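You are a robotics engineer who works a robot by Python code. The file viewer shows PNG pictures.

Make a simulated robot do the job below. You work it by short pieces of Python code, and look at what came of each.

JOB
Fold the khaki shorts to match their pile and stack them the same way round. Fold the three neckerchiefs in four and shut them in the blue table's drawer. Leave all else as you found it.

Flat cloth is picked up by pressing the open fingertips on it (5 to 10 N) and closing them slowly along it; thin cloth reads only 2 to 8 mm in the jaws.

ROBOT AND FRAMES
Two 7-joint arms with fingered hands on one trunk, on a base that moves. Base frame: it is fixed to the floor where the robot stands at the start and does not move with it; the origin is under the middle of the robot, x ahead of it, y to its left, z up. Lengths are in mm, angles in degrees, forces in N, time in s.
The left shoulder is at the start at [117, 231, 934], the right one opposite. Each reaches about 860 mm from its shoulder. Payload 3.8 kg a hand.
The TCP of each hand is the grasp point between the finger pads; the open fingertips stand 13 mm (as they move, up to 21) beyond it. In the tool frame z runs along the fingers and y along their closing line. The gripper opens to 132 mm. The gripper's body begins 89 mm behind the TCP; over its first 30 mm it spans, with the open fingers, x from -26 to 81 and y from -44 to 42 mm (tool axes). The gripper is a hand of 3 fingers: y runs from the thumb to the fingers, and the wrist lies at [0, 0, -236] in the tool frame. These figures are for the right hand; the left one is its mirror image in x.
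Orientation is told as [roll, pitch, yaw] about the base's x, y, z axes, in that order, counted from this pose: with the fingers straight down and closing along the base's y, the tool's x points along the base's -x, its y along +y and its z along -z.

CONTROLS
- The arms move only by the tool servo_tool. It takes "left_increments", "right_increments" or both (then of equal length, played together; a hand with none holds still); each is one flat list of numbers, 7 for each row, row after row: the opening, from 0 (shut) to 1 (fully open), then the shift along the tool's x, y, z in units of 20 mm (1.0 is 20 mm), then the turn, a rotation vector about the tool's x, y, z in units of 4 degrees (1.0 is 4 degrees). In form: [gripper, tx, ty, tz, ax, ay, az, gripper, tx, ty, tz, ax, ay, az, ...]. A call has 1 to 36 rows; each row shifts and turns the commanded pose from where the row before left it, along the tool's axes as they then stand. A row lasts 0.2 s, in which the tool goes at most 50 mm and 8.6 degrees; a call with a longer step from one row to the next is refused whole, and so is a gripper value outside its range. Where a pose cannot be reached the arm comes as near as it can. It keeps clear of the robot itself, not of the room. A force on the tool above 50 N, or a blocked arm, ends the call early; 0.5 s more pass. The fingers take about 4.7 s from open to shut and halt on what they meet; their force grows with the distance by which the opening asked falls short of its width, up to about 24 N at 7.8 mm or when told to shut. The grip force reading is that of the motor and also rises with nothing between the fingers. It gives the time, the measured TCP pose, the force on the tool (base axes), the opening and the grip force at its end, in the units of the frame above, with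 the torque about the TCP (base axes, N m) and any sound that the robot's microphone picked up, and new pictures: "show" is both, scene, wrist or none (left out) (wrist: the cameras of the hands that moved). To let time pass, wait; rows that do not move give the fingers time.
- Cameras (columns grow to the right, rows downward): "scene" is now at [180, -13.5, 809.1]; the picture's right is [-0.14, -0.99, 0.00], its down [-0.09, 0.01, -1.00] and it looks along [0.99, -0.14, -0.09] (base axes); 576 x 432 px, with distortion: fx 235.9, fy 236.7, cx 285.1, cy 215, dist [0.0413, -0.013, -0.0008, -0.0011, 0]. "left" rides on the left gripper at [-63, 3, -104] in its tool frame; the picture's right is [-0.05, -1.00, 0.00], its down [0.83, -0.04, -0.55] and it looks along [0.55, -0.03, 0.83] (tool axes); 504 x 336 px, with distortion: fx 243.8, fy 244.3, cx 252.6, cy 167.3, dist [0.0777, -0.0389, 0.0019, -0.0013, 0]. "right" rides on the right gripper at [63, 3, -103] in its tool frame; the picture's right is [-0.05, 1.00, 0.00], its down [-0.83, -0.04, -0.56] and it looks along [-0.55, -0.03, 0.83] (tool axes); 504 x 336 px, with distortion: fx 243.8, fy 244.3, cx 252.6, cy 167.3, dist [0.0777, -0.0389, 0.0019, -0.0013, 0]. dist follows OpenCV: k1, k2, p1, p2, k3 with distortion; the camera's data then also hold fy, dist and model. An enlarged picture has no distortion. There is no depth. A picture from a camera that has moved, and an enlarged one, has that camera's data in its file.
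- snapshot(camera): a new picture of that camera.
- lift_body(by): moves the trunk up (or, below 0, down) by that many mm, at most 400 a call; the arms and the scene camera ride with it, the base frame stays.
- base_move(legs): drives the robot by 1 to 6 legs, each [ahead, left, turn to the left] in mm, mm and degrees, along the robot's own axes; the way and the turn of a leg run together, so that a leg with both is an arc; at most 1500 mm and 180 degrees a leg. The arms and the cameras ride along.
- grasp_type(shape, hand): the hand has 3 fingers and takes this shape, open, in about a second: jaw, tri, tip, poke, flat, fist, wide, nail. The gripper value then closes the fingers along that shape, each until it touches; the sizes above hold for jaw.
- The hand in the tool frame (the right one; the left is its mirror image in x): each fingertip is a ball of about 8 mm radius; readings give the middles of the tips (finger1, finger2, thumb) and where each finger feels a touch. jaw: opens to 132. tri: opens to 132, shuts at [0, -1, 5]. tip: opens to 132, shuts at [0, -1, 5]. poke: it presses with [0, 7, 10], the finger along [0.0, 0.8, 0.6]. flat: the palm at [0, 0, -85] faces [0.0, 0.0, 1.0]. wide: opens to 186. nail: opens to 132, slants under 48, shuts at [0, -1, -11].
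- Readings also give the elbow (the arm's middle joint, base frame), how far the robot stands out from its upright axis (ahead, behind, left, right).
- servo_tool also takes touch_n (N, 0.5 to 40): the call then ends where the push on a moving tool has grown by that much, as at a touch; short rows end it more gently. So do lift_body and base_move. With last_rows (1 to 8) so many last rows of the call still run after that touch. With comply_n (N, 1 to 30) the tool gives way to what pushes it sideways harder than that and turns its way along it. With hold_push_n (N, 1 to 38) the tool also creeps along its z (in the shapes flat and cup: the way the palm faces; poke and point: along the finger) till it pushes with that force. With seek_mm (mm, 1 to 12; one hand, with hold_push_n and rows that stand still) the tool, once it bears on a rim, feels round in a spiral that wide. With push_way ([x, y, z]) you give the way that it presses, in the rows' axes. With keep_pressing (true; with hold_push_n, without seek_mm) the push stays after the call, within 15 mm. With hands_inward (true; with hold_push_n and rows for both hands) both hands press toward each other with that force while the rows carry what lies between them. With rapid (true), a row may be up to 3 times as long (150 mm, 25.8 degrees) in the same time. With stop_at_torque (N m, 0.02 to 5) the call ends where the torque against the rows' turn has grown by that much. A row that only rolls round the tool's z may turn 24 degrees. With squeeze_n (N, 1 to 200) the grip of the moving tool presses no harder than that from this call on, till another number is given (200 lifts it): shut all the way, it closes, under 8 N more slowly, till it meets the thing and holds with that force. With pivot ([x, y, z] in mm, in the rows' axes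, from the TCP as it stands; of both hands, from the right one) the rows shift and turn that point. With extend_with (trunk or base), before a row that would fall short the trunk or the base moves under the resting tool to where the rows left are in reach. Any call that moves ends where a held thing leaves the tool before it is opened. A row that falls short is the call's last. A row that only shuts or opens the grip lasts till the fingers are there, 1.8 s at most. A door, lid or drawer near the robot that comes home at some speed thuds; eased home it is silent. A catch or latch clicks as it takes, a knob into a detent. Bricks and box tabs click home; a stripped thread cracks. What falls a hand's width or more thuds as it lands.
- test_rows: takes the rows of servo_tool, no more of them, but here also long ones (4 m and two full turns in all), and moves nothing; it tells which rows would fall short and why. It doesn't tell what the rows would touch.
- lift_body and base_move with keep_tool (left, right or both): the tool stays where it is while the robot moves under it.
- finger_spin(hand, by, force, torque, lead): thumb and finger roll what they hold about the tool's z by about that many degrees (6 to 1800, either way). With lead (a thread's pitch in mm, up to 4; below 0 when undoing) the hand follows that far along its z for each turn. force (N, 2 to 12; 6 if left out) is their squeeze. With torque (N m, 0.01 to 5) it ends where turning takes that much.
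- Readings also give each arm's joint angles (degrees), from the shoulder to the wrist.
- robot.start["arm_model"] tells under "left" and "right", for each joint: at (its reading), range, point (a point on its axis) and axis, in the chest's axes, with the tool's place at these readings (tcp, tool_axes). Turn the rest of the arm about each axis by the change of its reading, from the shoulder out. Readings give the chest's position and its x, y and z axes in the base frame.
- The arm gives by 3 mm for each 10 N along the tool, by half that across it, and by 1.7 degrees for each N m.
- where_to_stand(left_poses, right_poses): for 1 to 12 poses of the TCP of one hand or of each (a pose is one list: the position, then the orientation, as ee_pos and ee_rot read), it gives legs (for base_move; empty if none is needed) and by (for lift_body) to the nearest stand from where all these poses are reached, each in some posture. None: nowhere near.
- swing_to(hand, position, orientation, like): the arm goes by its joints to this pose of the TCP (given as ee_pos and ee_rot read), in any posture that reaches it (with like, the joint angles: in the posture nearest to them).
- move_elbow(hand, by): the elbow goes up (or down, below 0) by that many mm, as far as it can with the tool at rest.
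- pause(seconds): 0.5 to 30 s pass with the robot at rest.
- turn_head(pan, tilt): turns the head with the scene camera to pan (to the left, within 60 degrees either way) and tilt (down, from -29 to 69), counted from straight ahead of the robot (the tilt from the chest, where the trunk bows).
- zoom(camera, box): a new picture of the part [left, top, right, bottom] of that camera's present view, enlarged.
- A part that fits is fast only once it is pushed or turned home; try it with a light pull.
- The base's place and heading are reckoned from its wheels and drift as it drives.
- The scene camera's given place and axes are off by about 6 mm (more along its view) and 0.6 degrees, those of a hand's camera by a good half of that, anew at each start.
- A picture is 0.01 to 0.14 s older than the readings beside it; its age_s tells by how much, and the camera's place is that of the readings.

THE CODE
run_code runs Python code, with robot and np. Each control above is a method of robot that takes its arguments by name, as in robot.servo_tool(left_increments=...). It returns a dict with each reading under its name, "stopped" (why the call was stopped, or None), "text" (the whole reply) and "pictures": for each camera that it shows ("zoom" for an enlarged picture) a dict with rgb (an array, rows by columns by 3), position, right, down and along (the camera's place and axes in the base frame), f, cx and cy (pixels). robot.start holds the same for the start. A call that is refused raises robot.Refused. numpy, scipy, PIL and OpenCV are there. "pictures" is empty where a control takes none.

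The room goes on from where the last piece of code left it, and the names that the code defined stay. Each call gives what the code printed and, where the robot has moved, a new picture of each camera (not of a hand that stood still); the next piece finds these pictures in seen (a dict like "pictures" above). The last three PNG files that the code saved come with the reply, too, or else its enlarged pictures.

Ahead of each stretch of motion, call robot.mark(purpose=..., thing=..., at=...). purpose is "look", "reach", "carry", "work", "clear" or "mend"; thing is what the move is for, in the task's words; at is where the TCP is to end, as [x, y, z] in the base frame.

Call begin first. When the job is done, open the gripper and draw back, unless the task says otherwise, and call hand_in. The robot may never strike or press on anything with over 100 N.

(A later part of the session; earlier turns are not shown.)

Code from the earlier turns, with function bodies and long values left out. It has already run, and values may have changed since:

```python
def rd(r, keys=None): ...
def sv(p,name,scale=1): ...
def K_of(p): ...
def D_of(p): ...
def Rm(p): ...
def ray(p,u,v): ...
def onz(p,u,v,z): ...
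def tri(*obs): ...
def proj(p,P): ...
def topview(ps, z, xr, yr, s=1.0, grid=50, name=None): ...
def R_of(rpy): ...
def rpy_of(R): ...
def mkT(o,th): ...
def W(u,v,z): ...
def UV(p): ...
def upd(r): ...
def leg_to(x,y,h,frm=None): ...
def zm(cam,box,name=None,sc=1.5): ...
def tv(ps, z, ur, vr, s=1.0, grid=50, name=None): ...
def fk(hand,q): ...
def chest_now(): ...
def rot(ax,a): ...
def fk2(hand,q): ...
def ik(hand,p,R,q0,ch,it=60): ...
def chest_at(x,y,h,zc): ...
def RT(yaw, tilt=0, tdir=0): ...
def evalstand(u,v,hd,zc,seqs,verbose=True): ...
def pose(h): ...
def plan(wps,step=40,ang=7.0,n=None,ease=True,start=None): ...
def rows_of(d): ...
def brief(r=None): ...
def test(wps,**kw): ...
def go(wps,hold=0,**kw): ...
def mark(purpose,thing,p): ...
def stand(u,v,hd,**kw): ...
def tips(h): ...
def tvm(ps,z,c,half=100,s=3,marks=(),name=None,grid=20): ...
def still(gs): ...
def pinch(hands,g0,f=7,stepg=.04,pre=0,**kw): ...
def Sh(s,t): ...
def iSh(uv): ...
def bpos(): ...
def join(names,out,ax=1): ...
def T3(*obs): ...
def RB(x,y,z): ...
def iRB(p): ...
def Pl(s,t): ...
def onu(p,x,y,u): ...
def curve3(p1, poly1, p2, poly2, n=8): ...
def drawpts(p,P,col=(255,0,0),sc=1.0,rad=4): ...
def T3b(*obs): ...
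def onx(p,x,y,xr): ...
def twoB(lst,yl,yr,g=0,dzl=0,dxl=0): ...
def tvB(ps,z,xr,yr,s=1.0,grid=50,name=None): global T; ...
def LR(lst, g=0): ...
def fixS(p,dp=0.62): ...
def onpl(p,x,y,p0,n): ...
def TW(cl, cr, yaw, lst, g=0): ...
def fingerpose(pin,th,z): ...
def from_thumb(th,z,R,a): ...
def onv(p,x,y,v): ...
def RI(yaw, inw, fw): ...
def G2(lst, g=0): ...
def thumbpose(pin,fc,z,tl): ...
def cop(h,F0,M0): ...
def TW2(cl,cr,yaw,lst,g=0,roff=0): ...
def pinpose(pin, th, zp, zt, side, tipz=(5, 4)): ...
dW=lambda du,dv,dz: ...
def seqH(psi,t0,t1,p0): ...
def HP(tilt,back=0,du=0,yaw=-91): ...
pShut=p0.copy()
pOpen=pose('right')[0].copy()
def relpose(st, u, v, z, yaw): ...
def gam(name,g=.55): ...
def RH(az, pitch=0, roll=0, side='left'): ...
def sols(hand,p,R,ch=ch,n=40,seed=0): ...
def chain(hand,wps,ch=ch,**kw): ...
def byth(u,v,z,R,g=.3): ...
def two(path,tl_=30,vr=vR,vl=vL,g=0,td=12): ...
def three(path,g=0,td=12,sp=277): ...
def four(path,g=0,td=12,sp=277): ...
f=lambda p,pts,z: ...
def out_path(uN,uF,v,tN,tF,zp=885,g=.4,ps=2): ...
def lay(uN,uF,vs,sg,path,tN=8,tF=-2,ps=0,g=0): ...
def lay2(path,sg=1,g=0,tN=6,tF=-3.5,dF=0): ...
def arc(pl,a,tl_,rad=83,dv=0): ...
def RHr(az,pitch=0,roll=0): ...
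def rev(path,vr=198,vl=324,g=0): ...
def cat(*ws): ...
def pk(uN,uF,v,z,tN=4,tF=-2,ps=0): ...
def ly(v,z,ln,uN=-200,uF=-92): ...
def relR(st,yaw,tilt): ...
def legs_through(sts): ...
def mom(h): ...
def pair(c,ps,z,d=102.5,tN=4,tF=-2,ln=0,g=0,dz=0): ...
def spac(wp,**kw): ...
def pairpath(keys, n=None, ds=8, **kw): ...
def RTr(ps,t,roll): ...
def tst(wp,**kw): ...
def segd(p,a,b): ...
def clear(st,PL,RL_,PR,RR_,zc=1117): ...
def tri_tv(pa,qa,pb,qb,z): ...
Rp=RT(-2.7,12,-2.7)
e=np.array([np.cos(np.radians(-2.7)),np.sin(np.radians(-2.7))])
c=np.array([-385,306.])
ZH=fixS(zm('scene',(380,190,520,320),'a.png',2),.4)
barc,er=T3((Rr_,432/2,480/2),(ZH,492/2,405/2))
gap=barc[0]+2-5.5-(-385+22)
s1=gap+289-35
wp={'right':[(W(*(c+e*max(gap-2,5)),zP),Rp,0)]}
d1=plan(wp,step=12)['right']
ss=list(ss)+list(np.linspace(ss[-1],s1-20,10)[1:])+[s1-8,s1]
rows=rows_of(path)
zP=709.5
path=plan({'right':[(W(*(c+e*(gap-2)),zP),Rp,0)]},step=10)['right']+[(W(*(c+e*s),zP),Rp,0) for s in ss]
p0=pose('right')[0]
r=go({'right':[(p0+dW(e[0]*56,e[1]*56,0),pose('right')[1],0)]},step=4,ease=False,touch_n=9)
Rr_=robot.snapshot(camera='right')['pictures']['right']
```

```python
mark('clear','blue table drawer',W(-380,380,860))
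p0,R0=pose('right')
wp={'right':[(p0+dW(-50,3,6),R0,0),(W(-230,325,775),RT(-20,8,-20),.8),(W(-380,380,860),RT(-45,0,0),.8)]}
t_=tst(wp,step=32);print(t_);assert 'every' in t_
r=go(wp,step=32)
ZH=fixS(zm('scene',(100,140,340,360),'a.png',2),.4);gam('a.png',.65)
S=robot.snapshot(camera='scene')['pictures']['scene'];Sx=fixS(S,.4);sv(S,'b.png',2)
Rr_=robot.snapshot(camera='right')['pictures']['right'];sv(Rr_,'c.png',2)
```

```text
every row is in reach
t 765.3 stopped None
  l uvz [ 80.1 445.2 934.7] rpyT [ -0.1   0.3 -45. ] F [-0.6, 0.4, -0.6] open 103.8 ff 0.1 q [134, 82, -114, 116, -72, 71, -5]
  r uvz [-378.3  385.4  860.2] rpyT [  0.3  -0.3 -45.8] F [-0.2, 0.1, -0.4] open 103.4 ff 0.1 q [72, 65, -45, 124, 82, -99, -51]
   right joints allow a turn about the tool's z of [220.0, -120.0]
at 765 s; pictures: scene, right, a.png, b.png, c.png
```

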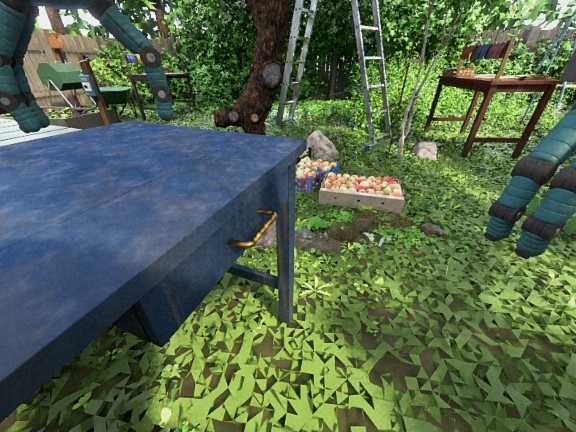

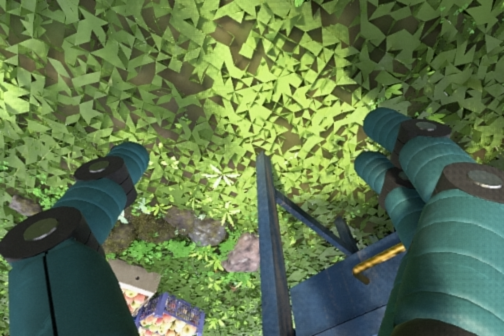

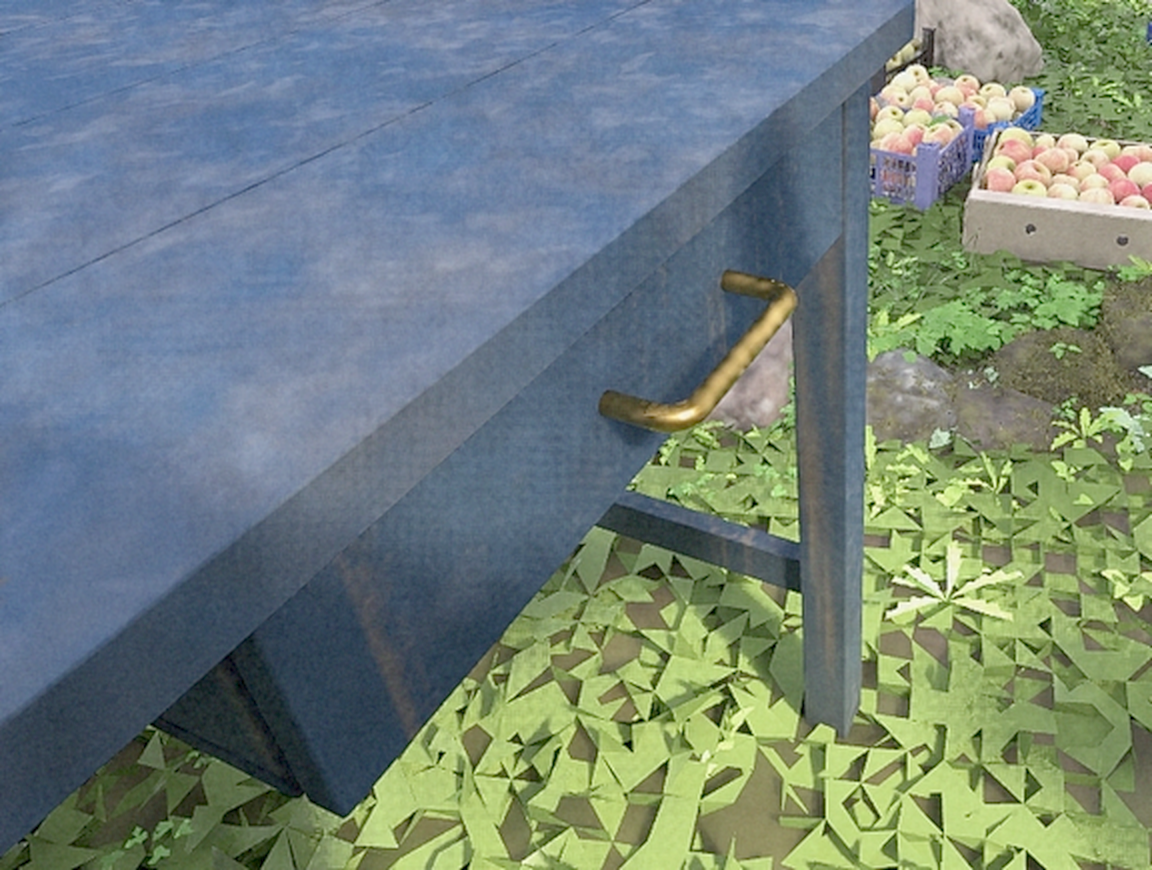

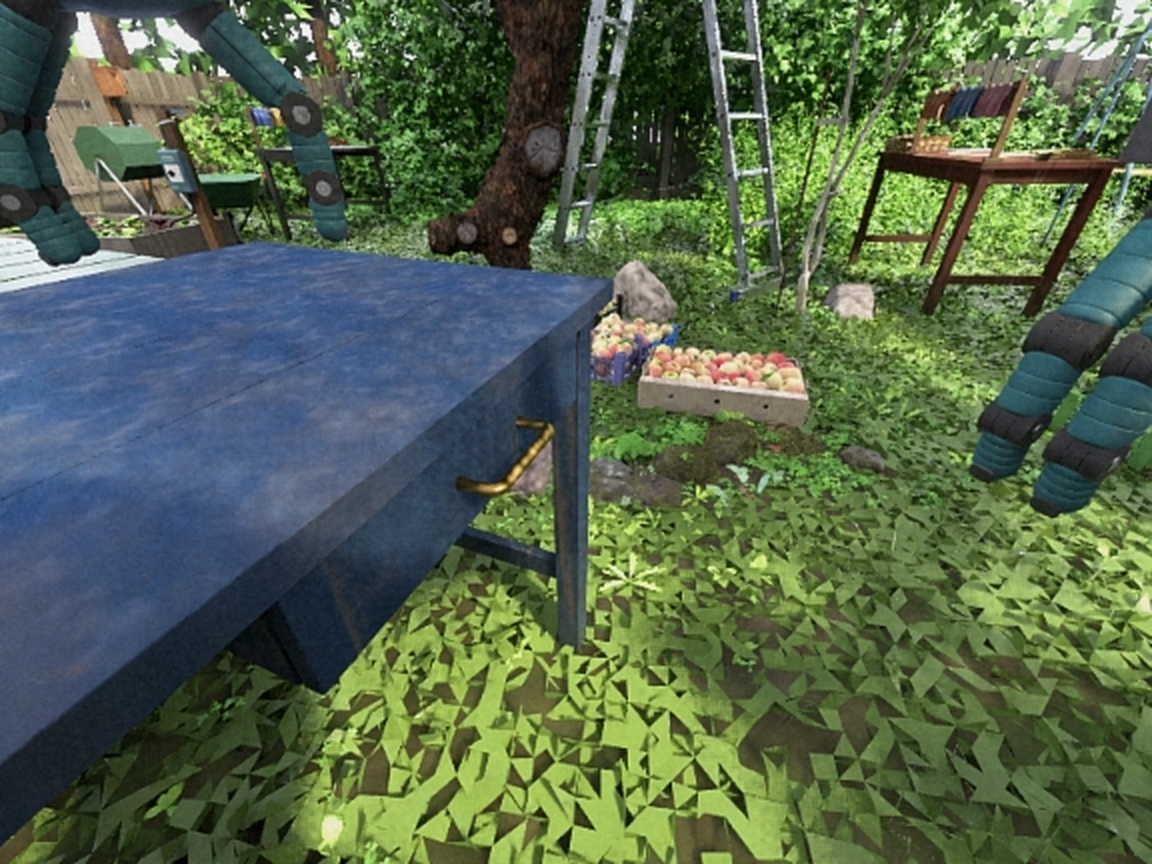

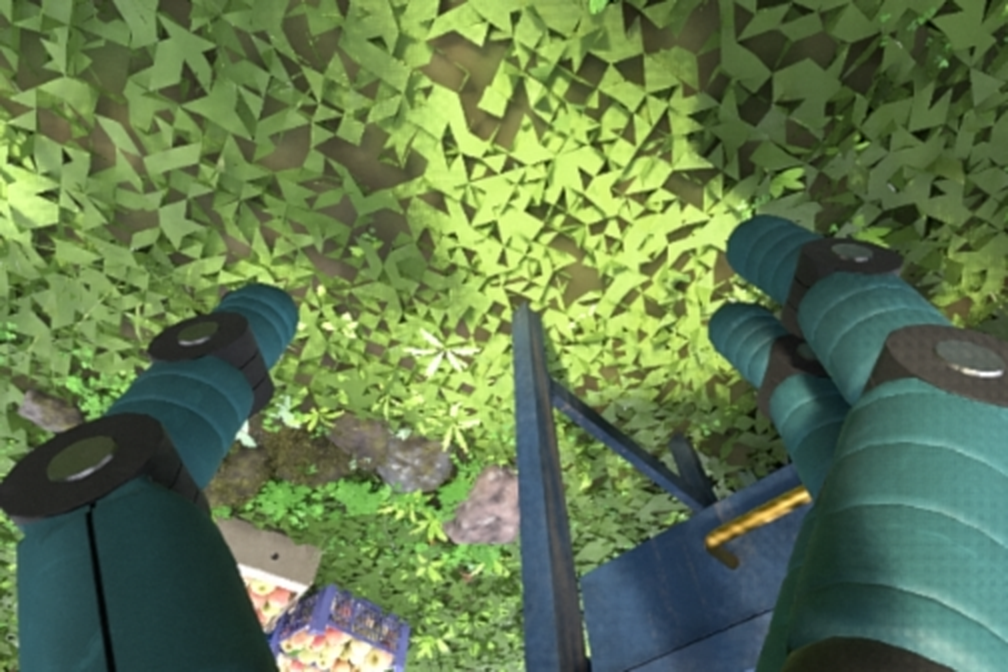

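```python
zm('scene',(105,285,195,355),'a.png',2);gam('a.png',.45)
print('bar now',f(Sx,[(551,428),(503,490)],725),'(open was about -340)')
```

```text
bar now [[-59.0, 268.0], [-59.0, 373.0]] (open was about -340)
at 765 s; pictures: a.png
```

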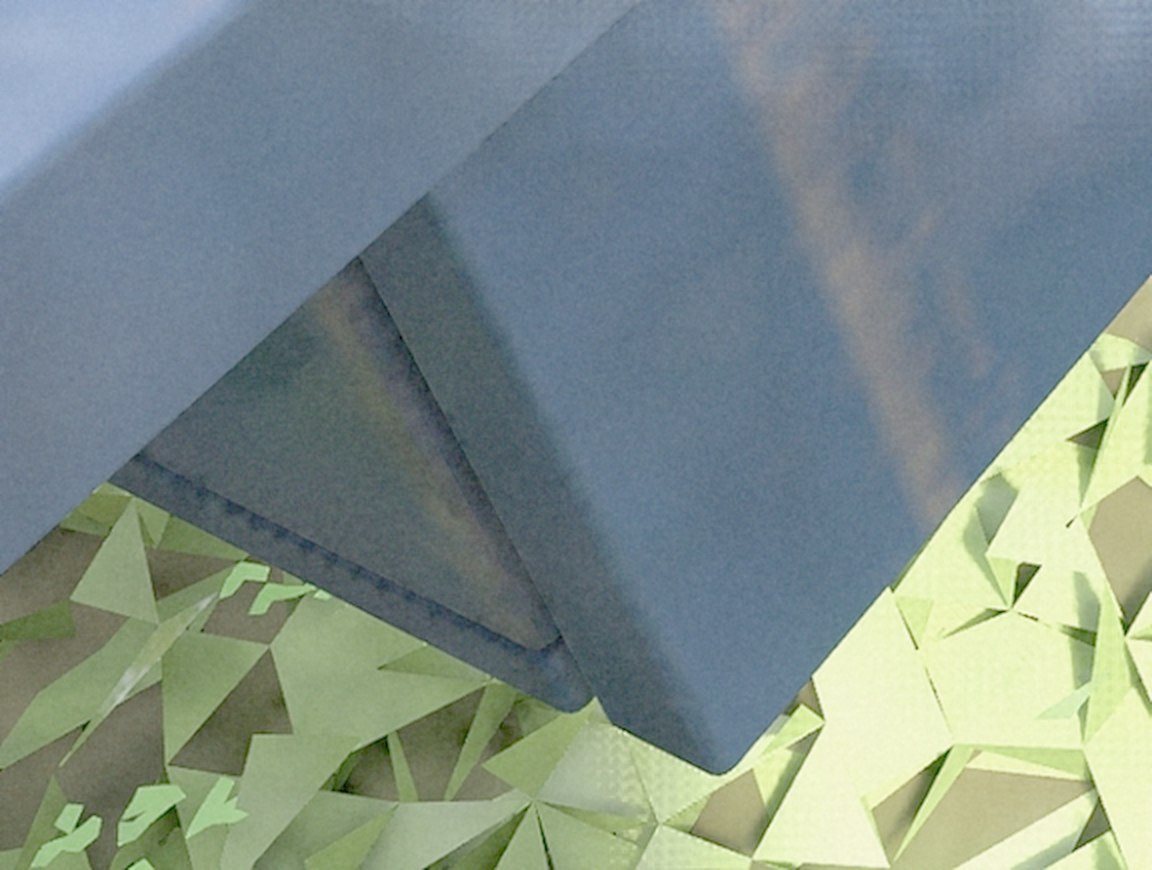

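Request:
hand_in()

```text
Handed in.
```

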